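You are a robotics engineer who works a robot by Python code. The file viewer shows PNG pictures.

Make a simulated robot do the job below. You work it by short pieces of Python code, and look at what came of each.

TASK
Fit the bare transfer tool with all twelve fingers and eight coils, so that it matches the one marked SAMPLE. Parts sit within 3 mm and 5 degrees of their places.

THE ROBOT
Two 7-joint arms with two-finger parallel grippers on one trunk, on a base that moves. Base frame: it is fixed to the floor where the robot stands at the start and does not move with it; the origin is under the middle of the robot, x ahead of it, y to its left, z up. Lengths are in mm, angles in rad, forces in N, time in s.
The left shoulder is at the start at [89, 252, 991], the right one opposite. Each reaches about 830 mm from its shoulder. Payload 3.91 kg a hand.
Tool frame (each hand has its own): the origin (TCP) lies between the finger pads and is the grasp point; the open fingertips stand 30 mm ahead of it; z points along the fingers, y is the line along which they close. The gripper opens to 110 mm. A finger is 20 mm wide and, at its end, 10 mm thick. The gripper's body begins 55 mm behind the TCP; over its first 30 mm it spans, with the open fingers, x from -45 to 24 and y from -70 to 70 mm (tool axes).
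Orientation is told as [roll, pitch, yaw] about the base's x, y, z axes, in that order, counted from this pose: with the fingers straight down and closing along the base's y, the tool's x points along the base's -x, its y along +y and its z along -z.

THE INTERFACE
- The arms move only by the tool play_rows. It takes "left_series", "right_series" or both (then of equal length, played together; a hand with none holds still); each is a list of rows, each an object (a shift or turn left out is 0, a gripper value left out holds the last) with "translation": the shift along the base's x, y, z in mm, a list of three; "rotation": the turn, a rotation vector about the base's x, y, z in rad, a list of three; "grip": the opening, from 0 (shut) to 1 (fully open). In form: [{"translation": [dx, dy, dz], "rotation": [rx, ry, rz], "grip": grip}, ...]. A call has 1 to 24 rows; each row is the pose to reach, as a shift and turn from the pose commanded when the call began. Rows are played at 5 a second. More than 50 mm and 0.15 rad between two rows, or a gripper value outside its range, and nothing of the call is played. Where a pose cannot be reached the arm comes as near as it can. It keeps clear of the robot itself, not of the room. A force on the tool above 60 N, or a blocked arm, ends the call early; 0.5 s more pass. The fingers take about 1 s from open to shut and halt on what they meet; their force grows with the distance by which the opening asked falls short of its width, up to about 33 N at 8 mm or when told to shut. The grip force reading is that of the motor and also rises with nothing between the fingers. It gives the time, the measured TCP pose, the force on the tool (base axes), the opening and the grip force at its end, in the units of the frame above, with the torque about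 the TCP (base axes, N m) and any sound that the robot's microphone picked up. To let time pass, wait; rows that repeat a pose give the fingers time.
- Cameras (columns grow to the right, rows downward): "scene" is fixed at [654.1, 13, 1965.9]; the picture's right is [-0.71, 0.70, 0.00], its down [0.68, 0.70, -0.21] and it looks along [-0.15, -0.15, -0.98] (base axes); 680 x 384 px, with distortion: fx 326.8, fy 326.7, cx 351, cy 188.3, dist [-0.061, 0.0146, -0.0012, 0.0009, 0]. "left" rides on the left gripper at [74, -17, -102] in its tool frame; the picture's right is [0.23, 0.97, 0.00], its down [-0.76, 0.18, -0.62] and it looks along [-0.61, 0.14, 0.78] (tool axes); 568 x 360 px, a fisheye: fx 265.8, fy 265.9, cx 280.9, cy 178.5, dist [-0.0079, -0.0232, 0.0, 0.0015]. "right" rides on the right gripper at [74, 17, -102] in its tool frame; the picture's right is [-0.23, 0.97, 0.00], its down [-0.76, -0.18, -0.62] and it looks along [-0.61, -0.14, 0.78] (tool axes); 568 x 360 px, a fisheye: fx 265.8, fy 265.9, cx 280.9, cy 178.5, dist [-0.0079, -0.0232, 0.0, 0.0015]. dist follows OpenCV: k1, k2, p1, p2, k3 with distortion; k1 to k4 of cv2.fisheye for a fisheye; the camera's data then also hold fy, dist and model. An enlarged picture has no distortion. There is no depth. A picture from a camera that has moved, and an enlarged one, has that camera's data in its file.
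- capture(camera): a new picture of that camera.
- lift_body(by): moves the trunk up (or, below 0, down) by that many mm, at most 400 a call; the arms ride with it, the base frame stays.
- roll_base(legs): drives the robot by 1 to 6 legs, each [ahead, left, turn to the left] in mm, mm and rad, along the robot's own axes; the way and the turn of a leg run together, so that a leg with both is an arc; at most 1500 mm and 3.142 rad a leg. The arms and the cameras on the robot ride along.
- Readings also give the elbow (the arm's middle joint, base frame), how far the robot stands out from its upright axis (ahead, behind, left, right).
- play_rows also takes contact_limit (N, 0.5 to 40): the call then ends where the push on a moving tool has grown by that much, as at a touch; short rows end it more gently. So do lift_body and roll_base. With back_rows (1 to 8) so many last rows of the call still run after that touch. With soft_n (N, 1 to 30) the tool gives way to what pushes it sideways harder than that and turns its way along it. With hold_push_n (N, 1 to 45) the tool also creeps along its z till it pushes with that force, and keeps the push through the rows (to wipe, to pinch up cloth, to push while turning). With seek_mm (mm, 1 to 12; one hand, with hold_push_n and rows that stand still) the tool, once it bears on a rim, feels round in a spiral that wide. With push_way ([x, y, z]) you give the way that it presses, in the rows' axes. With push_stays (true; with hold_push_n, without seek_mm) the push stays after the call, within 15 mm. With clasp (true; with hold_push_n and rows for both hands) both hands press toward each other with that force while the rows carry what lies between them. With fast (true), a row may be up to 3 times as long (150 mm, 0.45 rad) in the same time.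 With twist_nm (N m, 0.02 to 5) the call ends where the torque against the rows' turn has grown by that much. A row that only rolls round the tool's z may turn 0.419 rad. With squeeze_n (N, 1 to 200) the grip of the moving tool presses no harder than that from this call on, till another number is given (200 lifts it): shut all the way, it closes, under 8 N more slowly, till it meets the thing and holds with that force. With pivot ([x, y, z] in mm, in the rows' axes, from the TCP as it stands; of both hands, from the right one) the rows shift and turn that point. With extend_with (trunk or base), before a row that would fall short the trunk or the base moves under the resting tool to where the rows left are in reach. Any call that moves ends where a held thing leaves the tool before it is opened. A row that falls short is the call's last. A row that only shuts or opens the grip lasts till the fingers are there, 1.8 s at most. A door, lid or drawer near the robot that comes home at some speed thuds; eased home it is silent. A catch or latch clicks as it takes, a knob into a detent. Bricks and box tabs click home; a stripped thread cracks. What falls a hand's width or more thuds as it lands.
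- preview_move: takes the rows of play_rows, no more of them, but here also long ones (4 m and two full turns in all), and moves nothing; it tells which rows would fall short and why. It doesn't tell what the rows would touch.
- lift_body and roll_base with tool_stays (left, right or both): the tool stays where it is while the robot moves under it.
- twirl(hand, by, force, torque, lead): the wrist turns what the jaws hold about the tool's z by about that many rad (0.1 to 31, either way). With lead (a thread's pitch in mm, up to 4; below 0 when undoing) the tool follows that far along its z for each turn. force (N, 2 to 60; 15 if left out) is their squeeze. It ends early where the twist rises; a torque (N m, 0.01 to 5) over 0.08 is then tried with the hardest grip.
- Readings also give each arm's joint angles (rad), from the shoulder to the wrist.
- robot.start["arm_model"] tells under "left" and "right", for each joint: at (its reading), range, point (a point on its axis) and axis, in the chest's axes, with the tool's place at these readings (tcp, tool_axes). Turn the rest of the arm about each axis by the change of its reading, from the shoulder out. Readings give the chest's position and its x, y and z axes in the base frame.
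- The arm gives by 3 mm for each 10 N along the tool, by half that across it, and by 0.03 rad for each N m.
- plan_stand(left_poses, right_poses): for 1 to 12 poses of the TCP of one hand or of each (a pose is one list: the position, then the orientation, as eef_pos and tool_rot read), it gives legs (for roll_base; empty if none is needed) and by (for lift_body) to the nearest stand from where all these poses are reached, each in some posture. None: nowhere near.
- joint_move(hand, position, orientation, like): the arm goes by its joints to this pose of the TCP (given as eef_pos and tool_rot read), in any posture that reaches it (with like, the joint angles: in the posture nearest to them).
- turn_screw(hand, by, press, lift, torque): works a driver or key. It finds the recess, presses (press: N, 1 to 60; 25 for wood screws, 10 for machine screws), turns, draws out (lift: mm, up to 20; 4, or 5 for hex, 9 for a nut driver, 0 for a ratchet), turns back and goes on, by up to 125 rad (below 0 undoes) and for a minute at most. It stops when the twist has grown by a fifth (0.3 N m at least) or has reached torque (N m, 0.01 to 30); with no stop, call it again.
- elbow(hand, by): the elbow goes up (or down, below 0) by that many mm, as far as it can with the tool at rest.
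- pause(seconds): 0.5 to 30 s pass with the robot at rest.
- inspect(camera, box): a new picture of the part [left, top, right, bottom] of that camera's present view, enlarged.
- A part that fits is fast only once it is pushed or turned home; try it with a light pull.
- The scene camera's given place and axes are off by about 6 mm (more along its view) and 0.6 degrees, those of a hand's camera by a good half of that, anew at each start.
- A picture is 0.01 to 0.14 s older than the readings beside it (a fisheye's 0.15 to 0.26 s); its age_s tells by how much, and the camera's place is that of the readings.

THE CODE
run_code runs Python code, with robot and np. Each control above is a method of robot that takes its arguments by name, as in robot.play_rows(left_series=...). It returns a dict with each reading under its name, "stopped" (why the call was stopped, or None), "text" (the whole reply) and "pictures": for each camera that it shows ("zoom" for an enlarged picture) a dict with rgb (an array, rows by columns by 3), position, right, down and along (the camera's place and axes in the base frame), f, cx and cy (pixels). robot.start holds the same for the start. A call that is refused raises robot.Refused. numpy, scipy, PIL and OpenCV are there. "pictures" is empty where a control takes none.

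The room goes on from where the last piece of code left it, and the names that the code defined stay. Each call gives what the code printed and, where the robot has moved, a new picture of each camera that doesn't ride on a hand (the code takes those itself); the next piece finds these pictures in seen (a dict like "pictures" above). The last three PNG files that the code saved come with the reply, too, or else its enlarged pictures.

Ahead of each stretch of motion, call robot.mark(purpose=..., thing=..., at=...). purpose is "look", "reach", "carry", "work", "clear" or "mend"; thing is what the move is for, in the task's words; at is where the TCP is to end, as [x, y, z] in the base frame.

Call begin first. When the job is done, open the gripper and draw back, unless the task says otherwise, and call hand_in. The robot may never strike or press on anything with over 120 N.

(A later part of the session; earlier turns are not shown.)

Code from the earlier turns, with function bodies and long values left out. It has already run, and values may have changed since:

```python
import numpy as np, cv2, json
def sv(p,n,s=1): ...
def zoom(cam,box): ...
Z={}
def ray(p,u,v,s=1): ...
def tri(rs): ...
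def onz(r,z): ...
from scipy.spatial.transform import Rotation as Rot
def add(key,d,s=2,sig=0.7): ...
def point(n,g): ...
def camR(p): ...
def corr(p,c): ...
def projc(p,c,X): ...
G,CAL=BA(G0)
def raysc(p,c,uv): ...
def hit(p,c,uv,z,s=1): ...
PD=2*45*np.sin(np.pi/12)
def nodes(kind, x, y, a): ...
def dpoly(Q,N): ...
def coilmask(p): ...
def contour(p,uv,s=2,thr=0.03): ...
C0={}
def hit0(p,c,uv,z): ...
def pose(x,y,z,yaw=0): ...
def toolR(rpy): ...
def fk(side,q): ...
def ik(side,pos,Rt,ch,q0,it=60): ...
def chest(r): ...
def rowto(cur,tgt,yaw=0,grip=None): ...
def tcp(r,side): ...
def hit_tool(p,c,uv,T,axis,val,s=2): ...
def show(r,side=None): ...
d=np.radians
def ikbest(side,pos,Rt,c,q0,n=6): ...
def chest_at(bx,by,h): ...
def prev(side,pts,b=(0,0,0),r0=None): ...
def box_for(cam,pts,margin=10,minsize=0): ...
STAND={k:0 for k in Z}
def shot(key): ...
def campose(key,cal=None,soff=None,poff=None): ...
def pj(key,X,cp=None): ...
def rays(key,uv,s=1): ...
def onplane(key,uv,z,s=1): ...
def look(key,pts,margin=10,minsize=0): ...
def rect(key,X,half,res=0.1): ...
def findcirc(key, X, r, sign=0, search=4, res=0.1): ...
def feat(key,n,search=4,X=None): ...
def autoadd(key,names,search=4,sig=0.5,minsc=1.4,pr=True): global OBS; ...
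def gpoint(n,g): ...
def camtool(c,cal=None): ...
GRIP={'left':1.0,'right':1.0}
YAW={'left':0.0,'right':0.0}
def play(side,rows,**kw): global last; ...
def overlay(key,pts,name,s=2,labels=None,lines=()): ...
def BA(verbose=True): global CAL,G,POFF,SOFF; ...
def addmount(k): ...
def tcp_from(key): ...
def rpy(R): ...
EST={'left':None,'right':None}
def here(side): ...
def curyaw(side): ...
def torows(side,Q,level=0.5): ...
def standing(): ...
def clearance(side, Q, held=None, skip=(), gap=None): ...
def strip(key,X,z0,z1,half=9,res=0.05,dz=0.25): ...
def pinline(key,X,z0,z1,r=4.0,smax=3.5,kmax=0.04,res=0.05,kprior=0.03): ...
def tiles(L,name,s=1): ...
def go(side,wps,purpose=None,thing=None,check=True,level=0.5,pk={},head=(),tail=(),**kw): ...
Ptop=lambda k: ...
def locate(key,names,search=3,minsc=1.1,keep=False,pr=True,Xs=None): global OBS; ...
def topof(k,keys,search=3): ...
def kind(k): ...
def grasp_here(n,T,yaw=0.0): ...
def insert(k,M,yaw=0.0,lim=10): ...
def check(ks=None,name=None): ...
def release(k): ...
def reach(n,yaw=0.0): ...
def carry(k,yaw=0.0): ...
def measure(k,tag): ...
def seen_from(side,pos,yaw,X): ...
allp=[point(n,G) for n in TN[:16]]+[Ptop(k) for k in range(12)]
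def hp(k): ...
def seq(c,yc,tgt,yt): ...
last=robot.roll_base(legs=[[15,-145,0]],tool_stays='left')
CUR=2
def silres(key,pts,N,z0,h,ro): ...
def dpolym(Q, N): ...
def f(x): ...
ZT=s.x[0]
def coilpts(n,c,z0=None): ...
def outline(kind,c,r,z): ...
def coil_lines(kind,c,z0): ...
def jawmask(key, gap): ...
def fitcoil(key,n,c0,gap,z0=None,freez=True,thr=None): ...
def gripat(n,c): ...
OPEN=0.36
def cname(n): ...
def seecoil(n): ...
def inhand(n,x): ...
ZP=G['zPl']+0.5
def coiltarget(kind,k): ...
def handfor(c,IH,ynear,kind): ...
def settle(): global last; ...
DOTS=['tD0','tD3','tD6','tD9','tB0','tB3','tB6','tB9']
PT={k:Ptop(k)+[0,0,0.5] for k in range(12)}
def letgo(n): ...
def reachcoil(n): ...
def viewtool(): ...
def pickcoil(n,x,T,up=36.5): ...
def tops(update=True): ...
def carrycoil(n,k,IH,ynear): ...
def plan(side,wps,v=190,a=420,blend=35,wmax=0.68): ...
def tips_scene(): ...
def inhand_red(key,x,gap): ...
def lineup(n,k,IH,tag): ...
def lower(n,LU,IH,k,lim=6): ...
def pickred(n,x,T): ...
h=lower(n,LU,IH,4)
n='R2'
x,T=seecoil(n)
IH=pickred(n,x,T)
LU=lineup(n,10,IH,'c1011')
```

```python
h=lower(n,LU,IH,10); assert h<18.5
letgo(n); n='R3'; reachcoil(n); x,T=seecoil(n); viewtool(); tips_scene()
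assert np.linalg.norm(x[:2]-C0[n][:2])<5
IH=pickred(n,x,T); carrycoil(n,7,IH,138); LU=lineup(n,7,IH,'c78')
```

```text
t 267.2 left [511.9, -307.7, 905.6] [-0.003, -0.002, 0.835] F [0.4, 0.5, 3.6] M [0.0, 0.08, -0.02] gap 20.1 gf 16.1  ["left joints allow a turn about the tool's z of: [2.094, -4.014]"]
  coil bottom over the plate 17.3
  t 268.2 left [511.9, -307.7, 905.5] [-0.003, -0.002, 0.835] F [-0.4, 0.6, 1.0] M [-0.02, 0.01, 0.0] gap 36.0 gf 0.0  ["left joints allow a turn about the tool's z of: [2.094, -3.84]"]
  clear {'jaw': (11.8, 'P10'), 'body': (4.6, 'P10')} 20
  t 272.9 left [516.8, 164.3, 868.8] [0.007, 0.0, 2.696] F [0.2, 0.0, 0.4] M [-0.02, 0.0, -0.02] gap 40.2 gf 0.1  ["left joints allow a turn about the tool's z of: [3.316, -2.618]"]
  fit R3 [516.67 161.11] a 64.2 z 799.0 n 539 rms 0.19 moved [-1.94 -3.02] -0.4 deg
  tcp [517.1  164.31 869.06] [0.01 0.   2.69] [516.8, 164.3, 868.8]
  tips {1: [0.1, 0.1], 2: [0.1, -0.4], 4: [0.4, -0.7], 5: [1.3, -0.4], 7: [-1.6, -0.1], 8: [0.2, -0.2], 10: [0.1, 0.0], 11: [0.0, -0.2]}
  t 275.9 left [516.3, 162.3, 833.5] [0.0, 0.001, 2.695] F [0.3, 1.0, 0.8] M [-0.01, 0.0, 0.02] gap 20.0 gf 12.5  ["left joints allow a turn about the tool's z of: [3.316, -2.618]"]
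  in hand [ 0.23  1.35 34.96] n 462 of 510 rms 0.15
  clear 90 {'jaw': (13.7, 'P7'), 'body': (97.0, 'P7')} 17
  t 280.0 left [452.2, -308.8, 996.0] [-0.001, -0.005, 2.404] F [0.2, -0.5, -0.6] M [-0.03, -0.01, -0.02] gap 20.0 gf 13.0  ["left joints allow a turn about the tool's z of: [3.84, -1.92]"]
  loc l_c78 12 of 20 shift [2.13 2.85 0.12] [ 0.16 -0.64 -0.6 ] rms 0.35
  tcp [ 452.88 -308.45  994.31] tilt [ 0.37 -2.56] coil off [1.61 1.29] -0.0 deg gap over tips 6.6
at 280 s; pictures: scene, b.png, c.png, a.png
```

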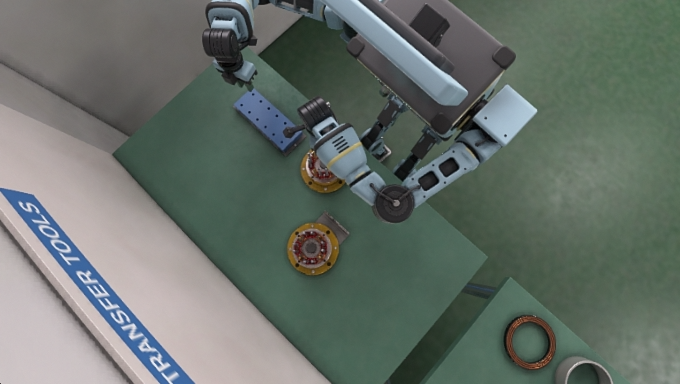

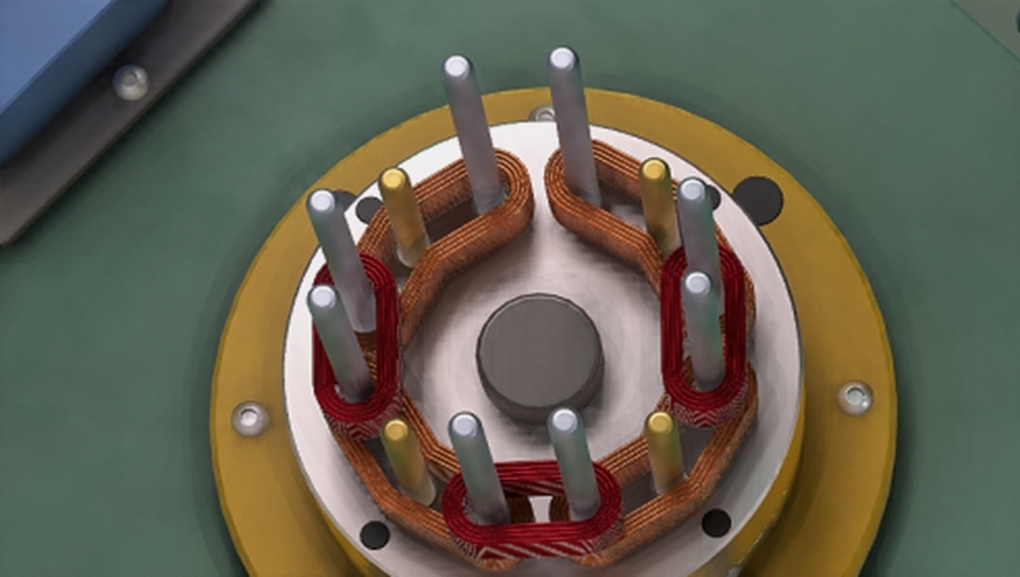

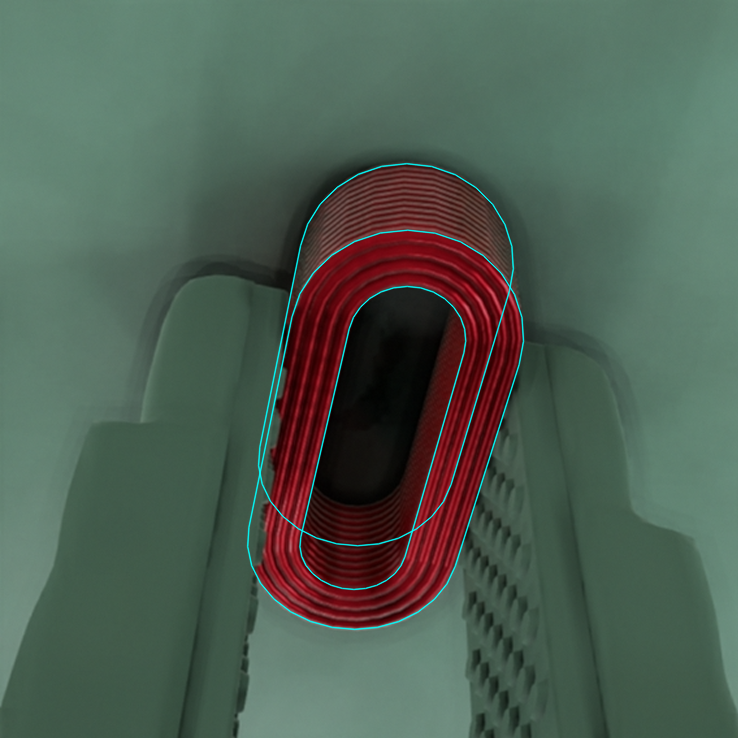

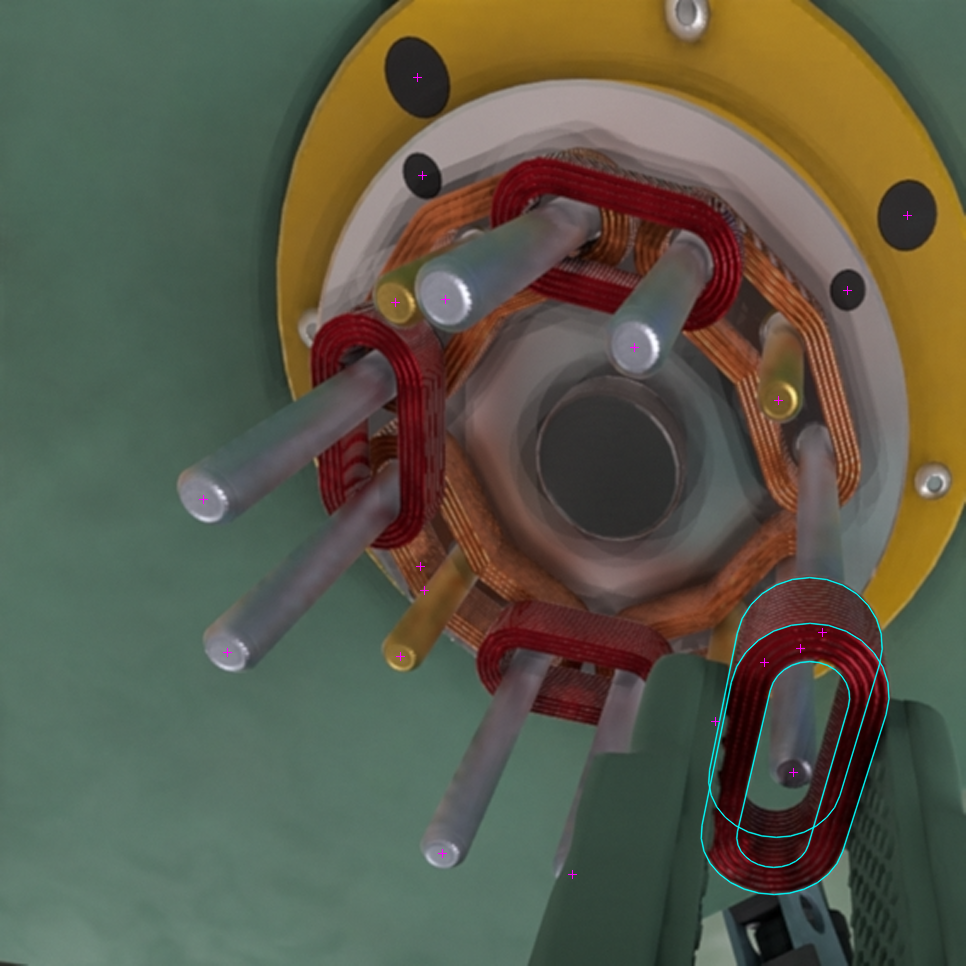

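```python
h=lower(n,LU,IH,7); assert h<18.5
letgo(n); p=here('left')[0]; y0=curyaw('left')
w=[(p[0],p[1],1020,y0,0.33),(455,-170,1075,y0-0.7,0.7),(460,-20,1085,d(25),1.0)]
Q=plan('left',w,v=200,blend=[20,50]); print(clearance('left',Q),len(Q)); Q=np.vstack([Q,Q[-1:],Q[-1:],Q[-1:]])
rows=torows('left',Q); rr=[dict(grip=float(g)) for g in np.minimum(1,np.linspace(0.22,1.8,len(rows)))]
print(robot.preview_move(left_series=rows,right_series=rr)['text'])
robot.mark(purpose='clear',thing='fitted transfer tool',at=[460,-20,1085])
last=robot.play_rows(left_series=rows,right_series=rr); show(last); YAW['left']=d(25); GRIP.update(left=1.0,right=1.0)
look('s_t',allp,4); sv(Z['s_t'],'a.png',2)
look('l_t',allp,6); sv(Z['l_t'],'b.png',1.7)
Z['r_t']=zoom('right',[440,45,530,135]); STAND['r_t']=CUR; sv(Z['r_t'],'c.png',1.7)
```

```text
t 284.8 left [449.6, -312.0, 905.0] [0.001, 0.005, 2.418] F [0.6, -0.9, -0.2] M [0.0, 0.0, 0.03] gap 20.0 gf 12.6 STOP:stopped in row 20 (left hand): the force on the tool changed by as much as was asked; the commanded pose now lies on the row's line, as far along as the tool got ["left joints allow a turn about the tool's z of: [4.014, -2.094]", "stopped in row 20 (left hand): the force on the tool changed by as much as was asked; the commanded pose now lies on the row's line, as far along as the tool got"]
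  coil bottom over the plate 16.9
  t 285.4 left [449.6, -311.9, 905.0] [0.001, 0.003, 2.418] F [0.2, -0.2, -0.3] M [0.01, 0.02, 0.02] gap 35.9 gf 0.0  ["left joints allow a turn about the tool's z of: [4.014, -2.094]"]
{'jaw': (11.6, 'P7'), 'body': (7.8, 'P7')} 20
every row is in reach
left pos [462.2, -19.7, 1085.1] rot [-0.003, 0.001, 0.432] F [0.0, -0.2, 0.4] gap 109.8 gf 0.0 q [2.168, 0.822, -1.326, 2.19, -1.271, 1.792, -1.297]
right pos [505.7, -595.1, 1061.1] rot [0.01, 0.002, 0.349] F [0.1, -0.4, 1.2] gap 109.6 gf 0.0 q [1.862, 1.269, -1.089, 1.986, 1.679, -1.897, 0.38]
t 290.2 stopped None chest [125.7, -205.4, 1160.5] {}
at 290 s; pictures: scene, a.png, b.png, c.png
```

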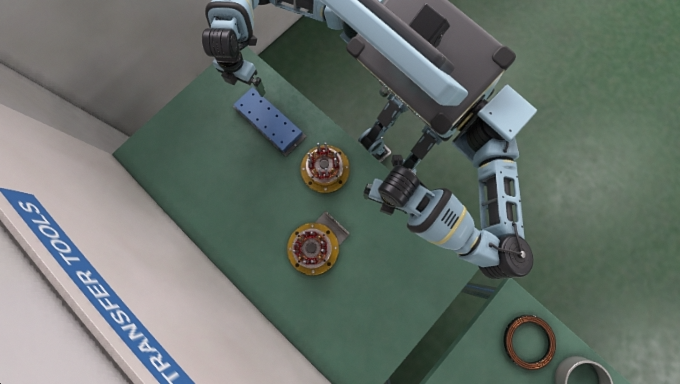

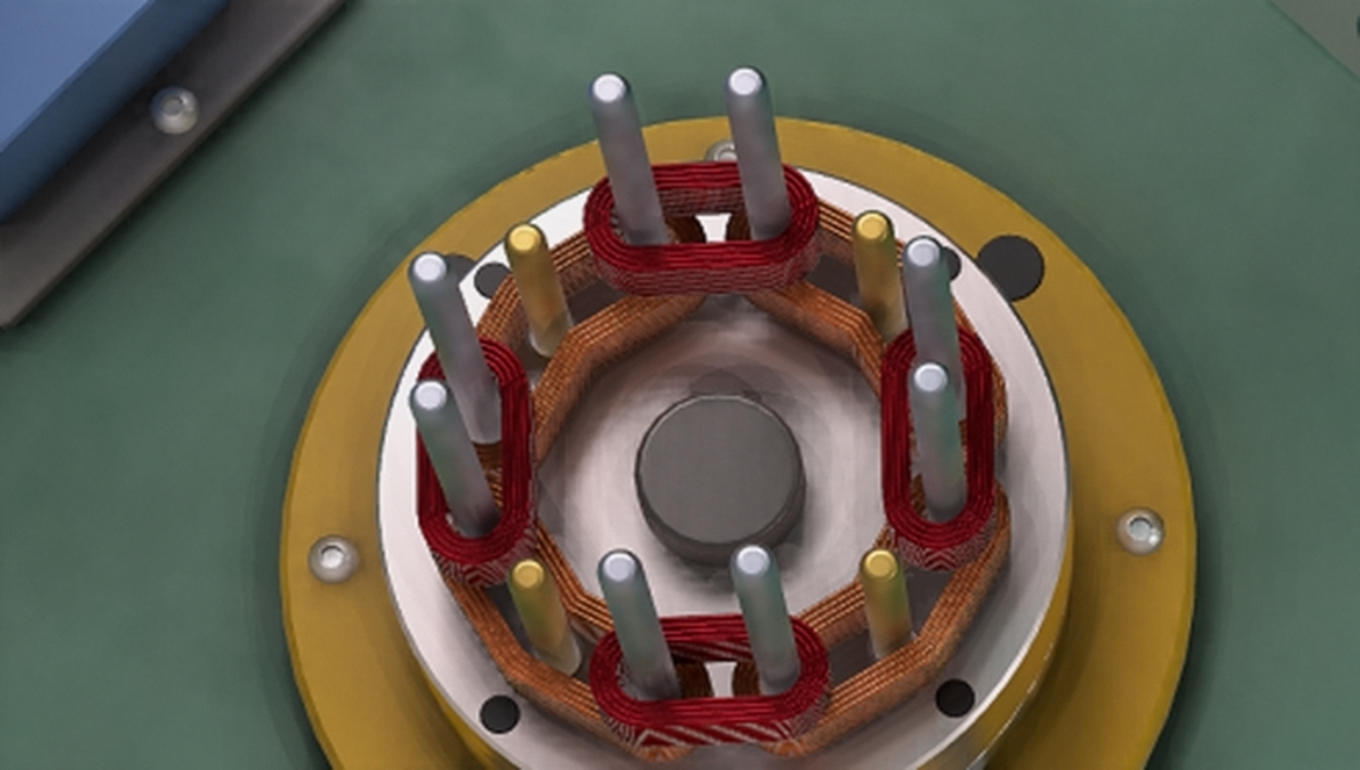

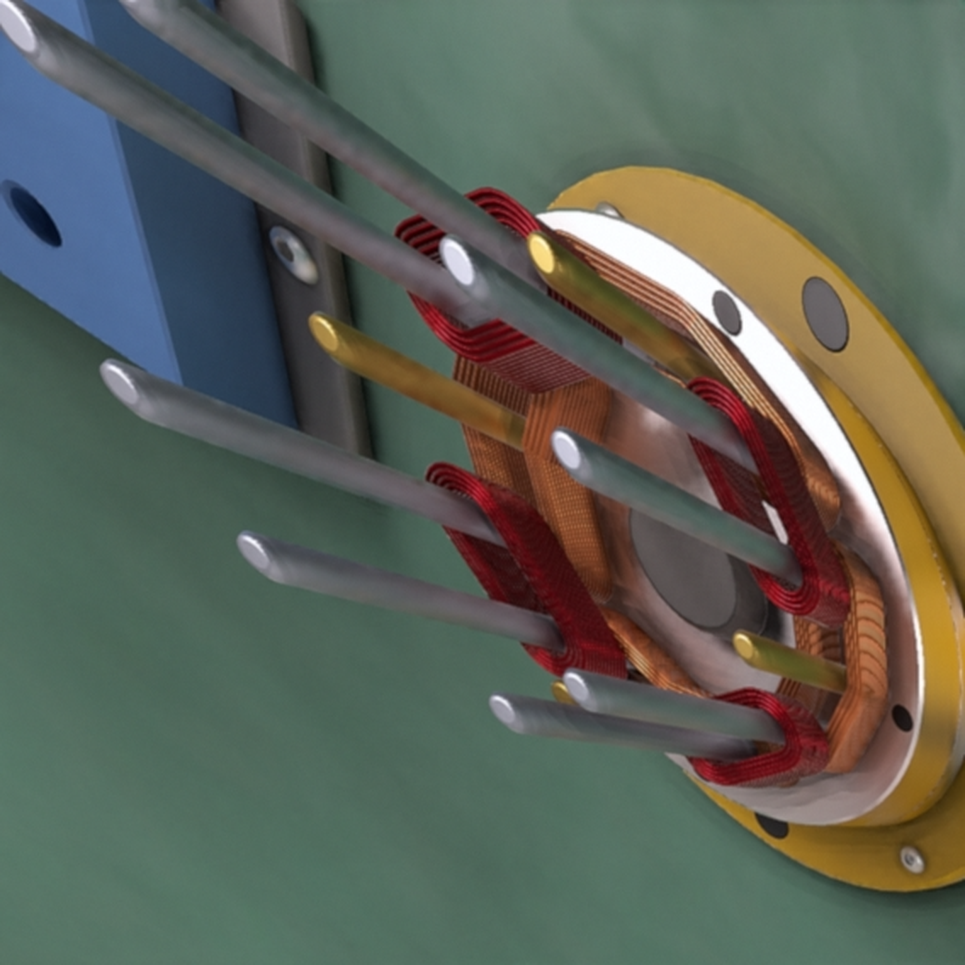

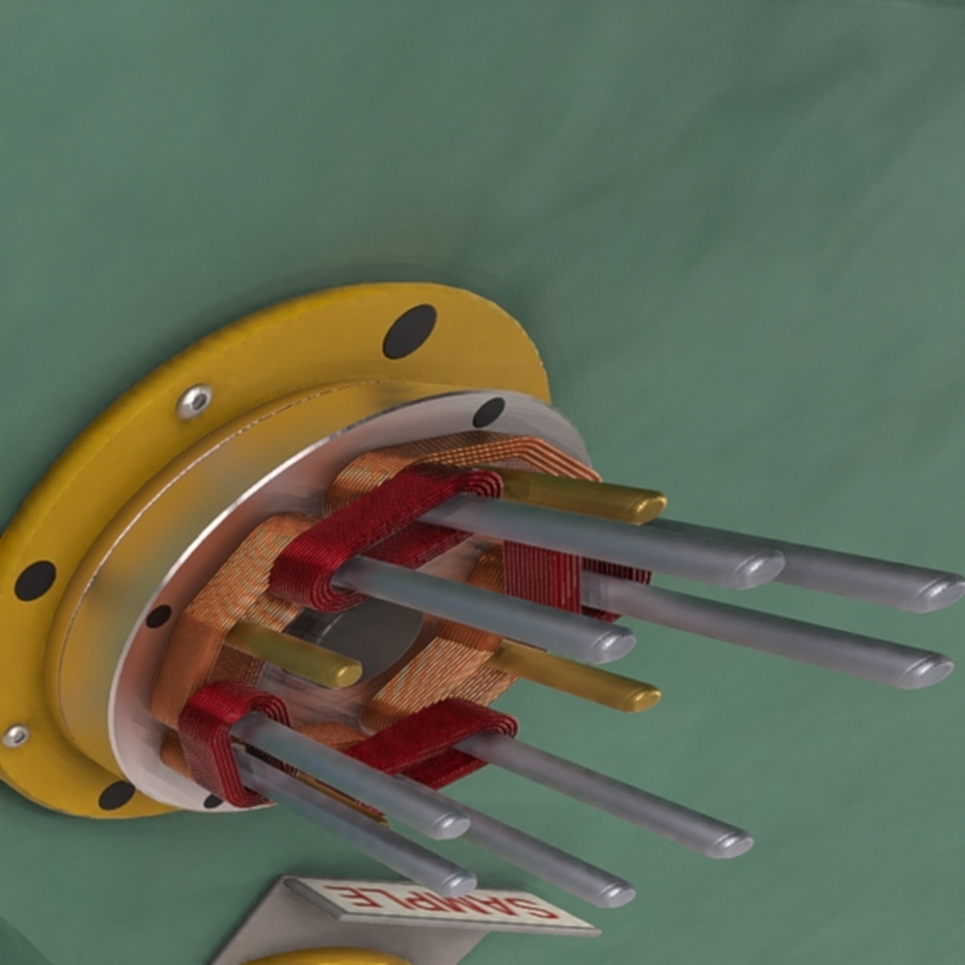

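```python
hc=15.6; z0=G['ztop']
def nominal(sh=np.zeros(2)):
    L=[]
    for k in(0,3,6,9):
        c=coiltarget('O',k); c[:2]+=sh; L+=[outline('O',c,10.5,z0+hc)]
    for k in(1,4,7,10):
        c=coiltarget('R',k); c[:2]+=sh; L+=[outline('R',c,10.5,z0+2*hc),outline('R',c,5.3,z0+2*hc)]
    return L
locate('r_t',DOTS,search=4,minsc=1.5); locate('l_t',DOTS,search=5,minsc=1.3)
Z['s_f']=zoom('scene',[303,143,346,184]); STAND['s_f']=CUR
tips_scene()
for k in range(12): print(k,*topof(k,['r_t','l_t','s_t'],3.5))
overlay('s_f',[],'a.png',s=2.2,lines=nominal())
overlay('r_t',[Ptop(k) for k in range(12)],'b.png',s=2,lines=nominal())
sh=np.array([G['sx']-G['tx'],G['sy']-G['ty']])
overlay('l_samp',[point('sP%d'%k,G) for k in range(12)],'c.png',s=2,lines=nominal(sh))
```

```text
loc r_t 3 of 8 shift [-0.03 -0.67 -0.79] [-0.99  0.22 -0.14] rms 0.32
  loc l_t 2 of 8 shift [ 2.67  1.58 -0.18] [ 0.72 -0.72  0.74] rms 0.52
  tips {1: [0.1, -0.0], 2: [0.1, -0.5], 4: [0.4, -0.7], 5: [1.3, -0.6], 7: [-0.4, -0.1], 8: [0.2, -0.2], 10: [0.1, -0.1], 11: [0.1, -0.3]}
0 [ 0.17 -0.49 -1.26] [3.57, 2.91, 0.84]
1 [-0.06  0.44  1.39] [0.19, 0.31, 0.3]
2 [-0.01 -0.03  1.44] [0.22, 0.29, 0.38]
3 [-0.11 -0.13  0.44] [0.38, 0.09, 0.29]
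4 [ 0.25 -1.25 -1.11] [0.26, 0.41, 0.23]
5 [ 0.97 -0.14  0.96] [0.22, 0.4, 0.44]
6 [-0.53 -0.02  0.13] [0.23, 0.29, 0.48]
7 [0.46 1.4  0.08] [1.14, 2.44, 1.8]
8 [-0.04  0.42  0.62] [0.47, 0.77, 0.65]
9 [-0.62  0.43  0.78] [0.3, 0.58, 0.35]
10 [-0.13  0.17  1.23] [0.32, 0.55, 0.32]
11 [-0.12 -0.03  1.33] [0.35, 0.58, 0.3]
at 290 s; pictures: a.png, b.png, c.png
```

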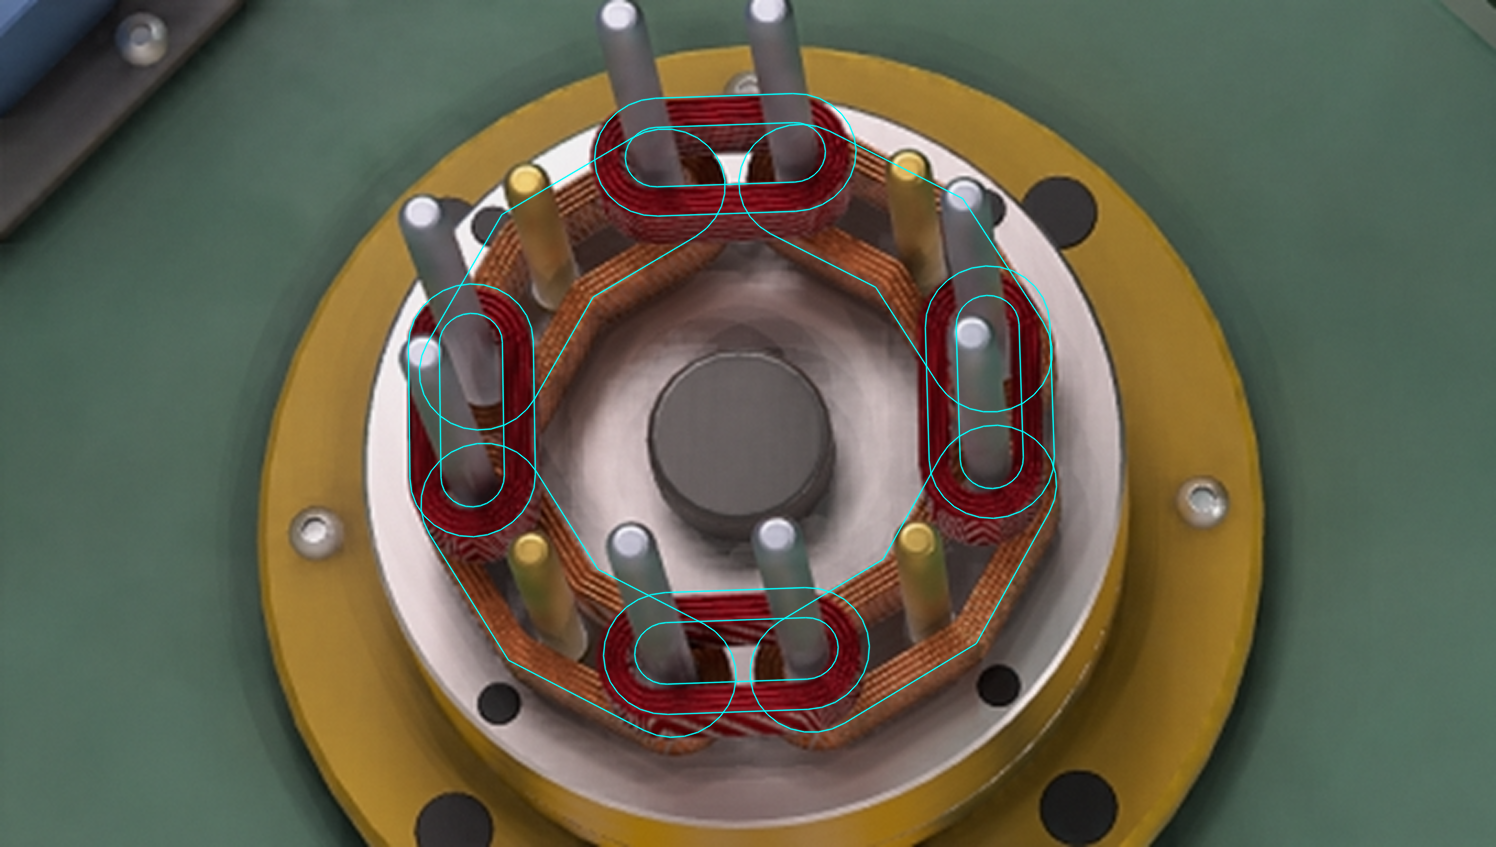

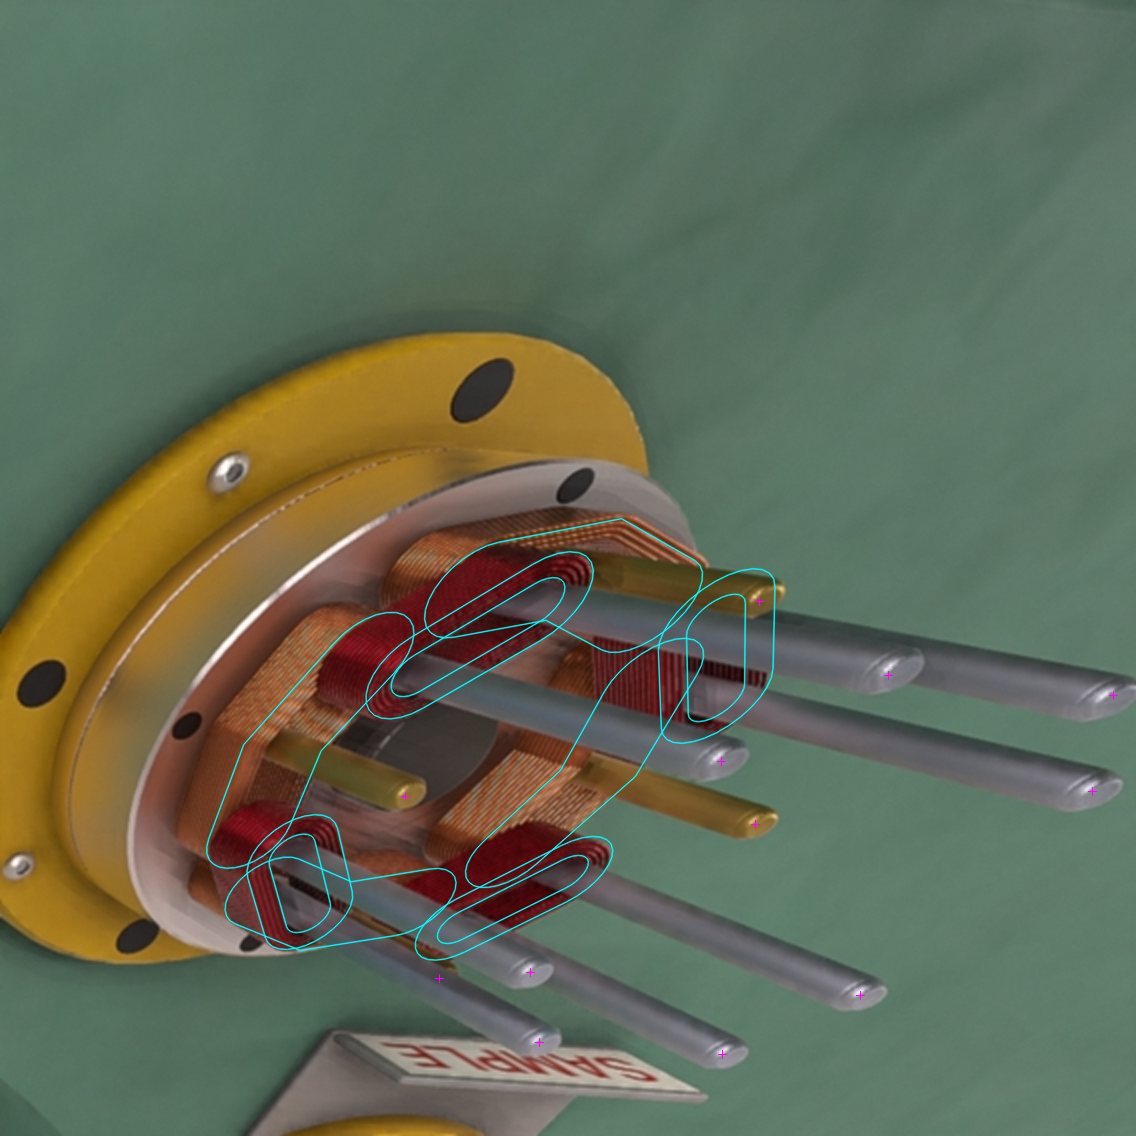

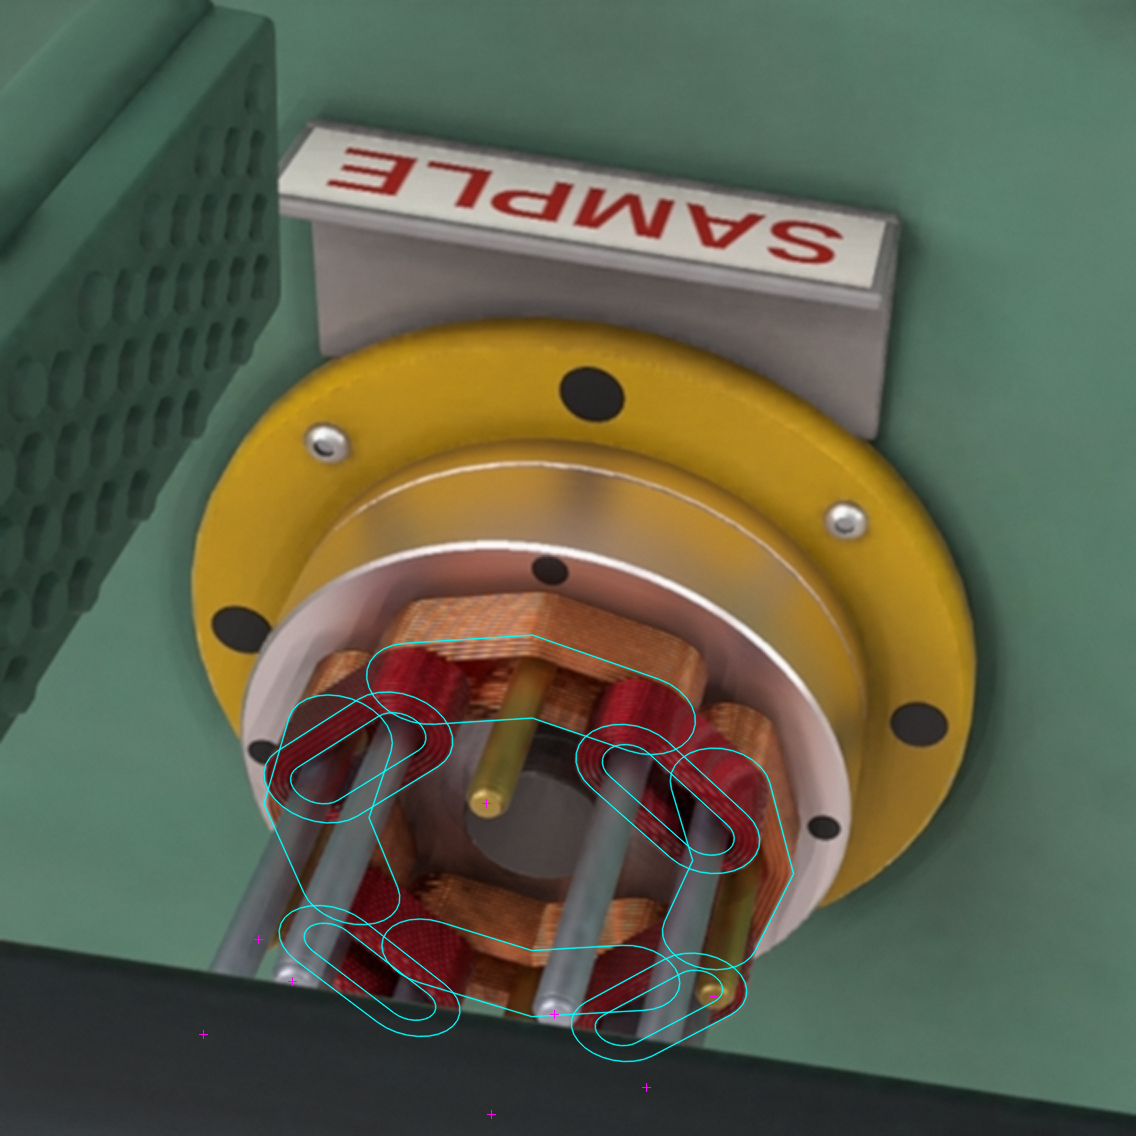

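Request:
hand_in()

```text
Handed in.
```

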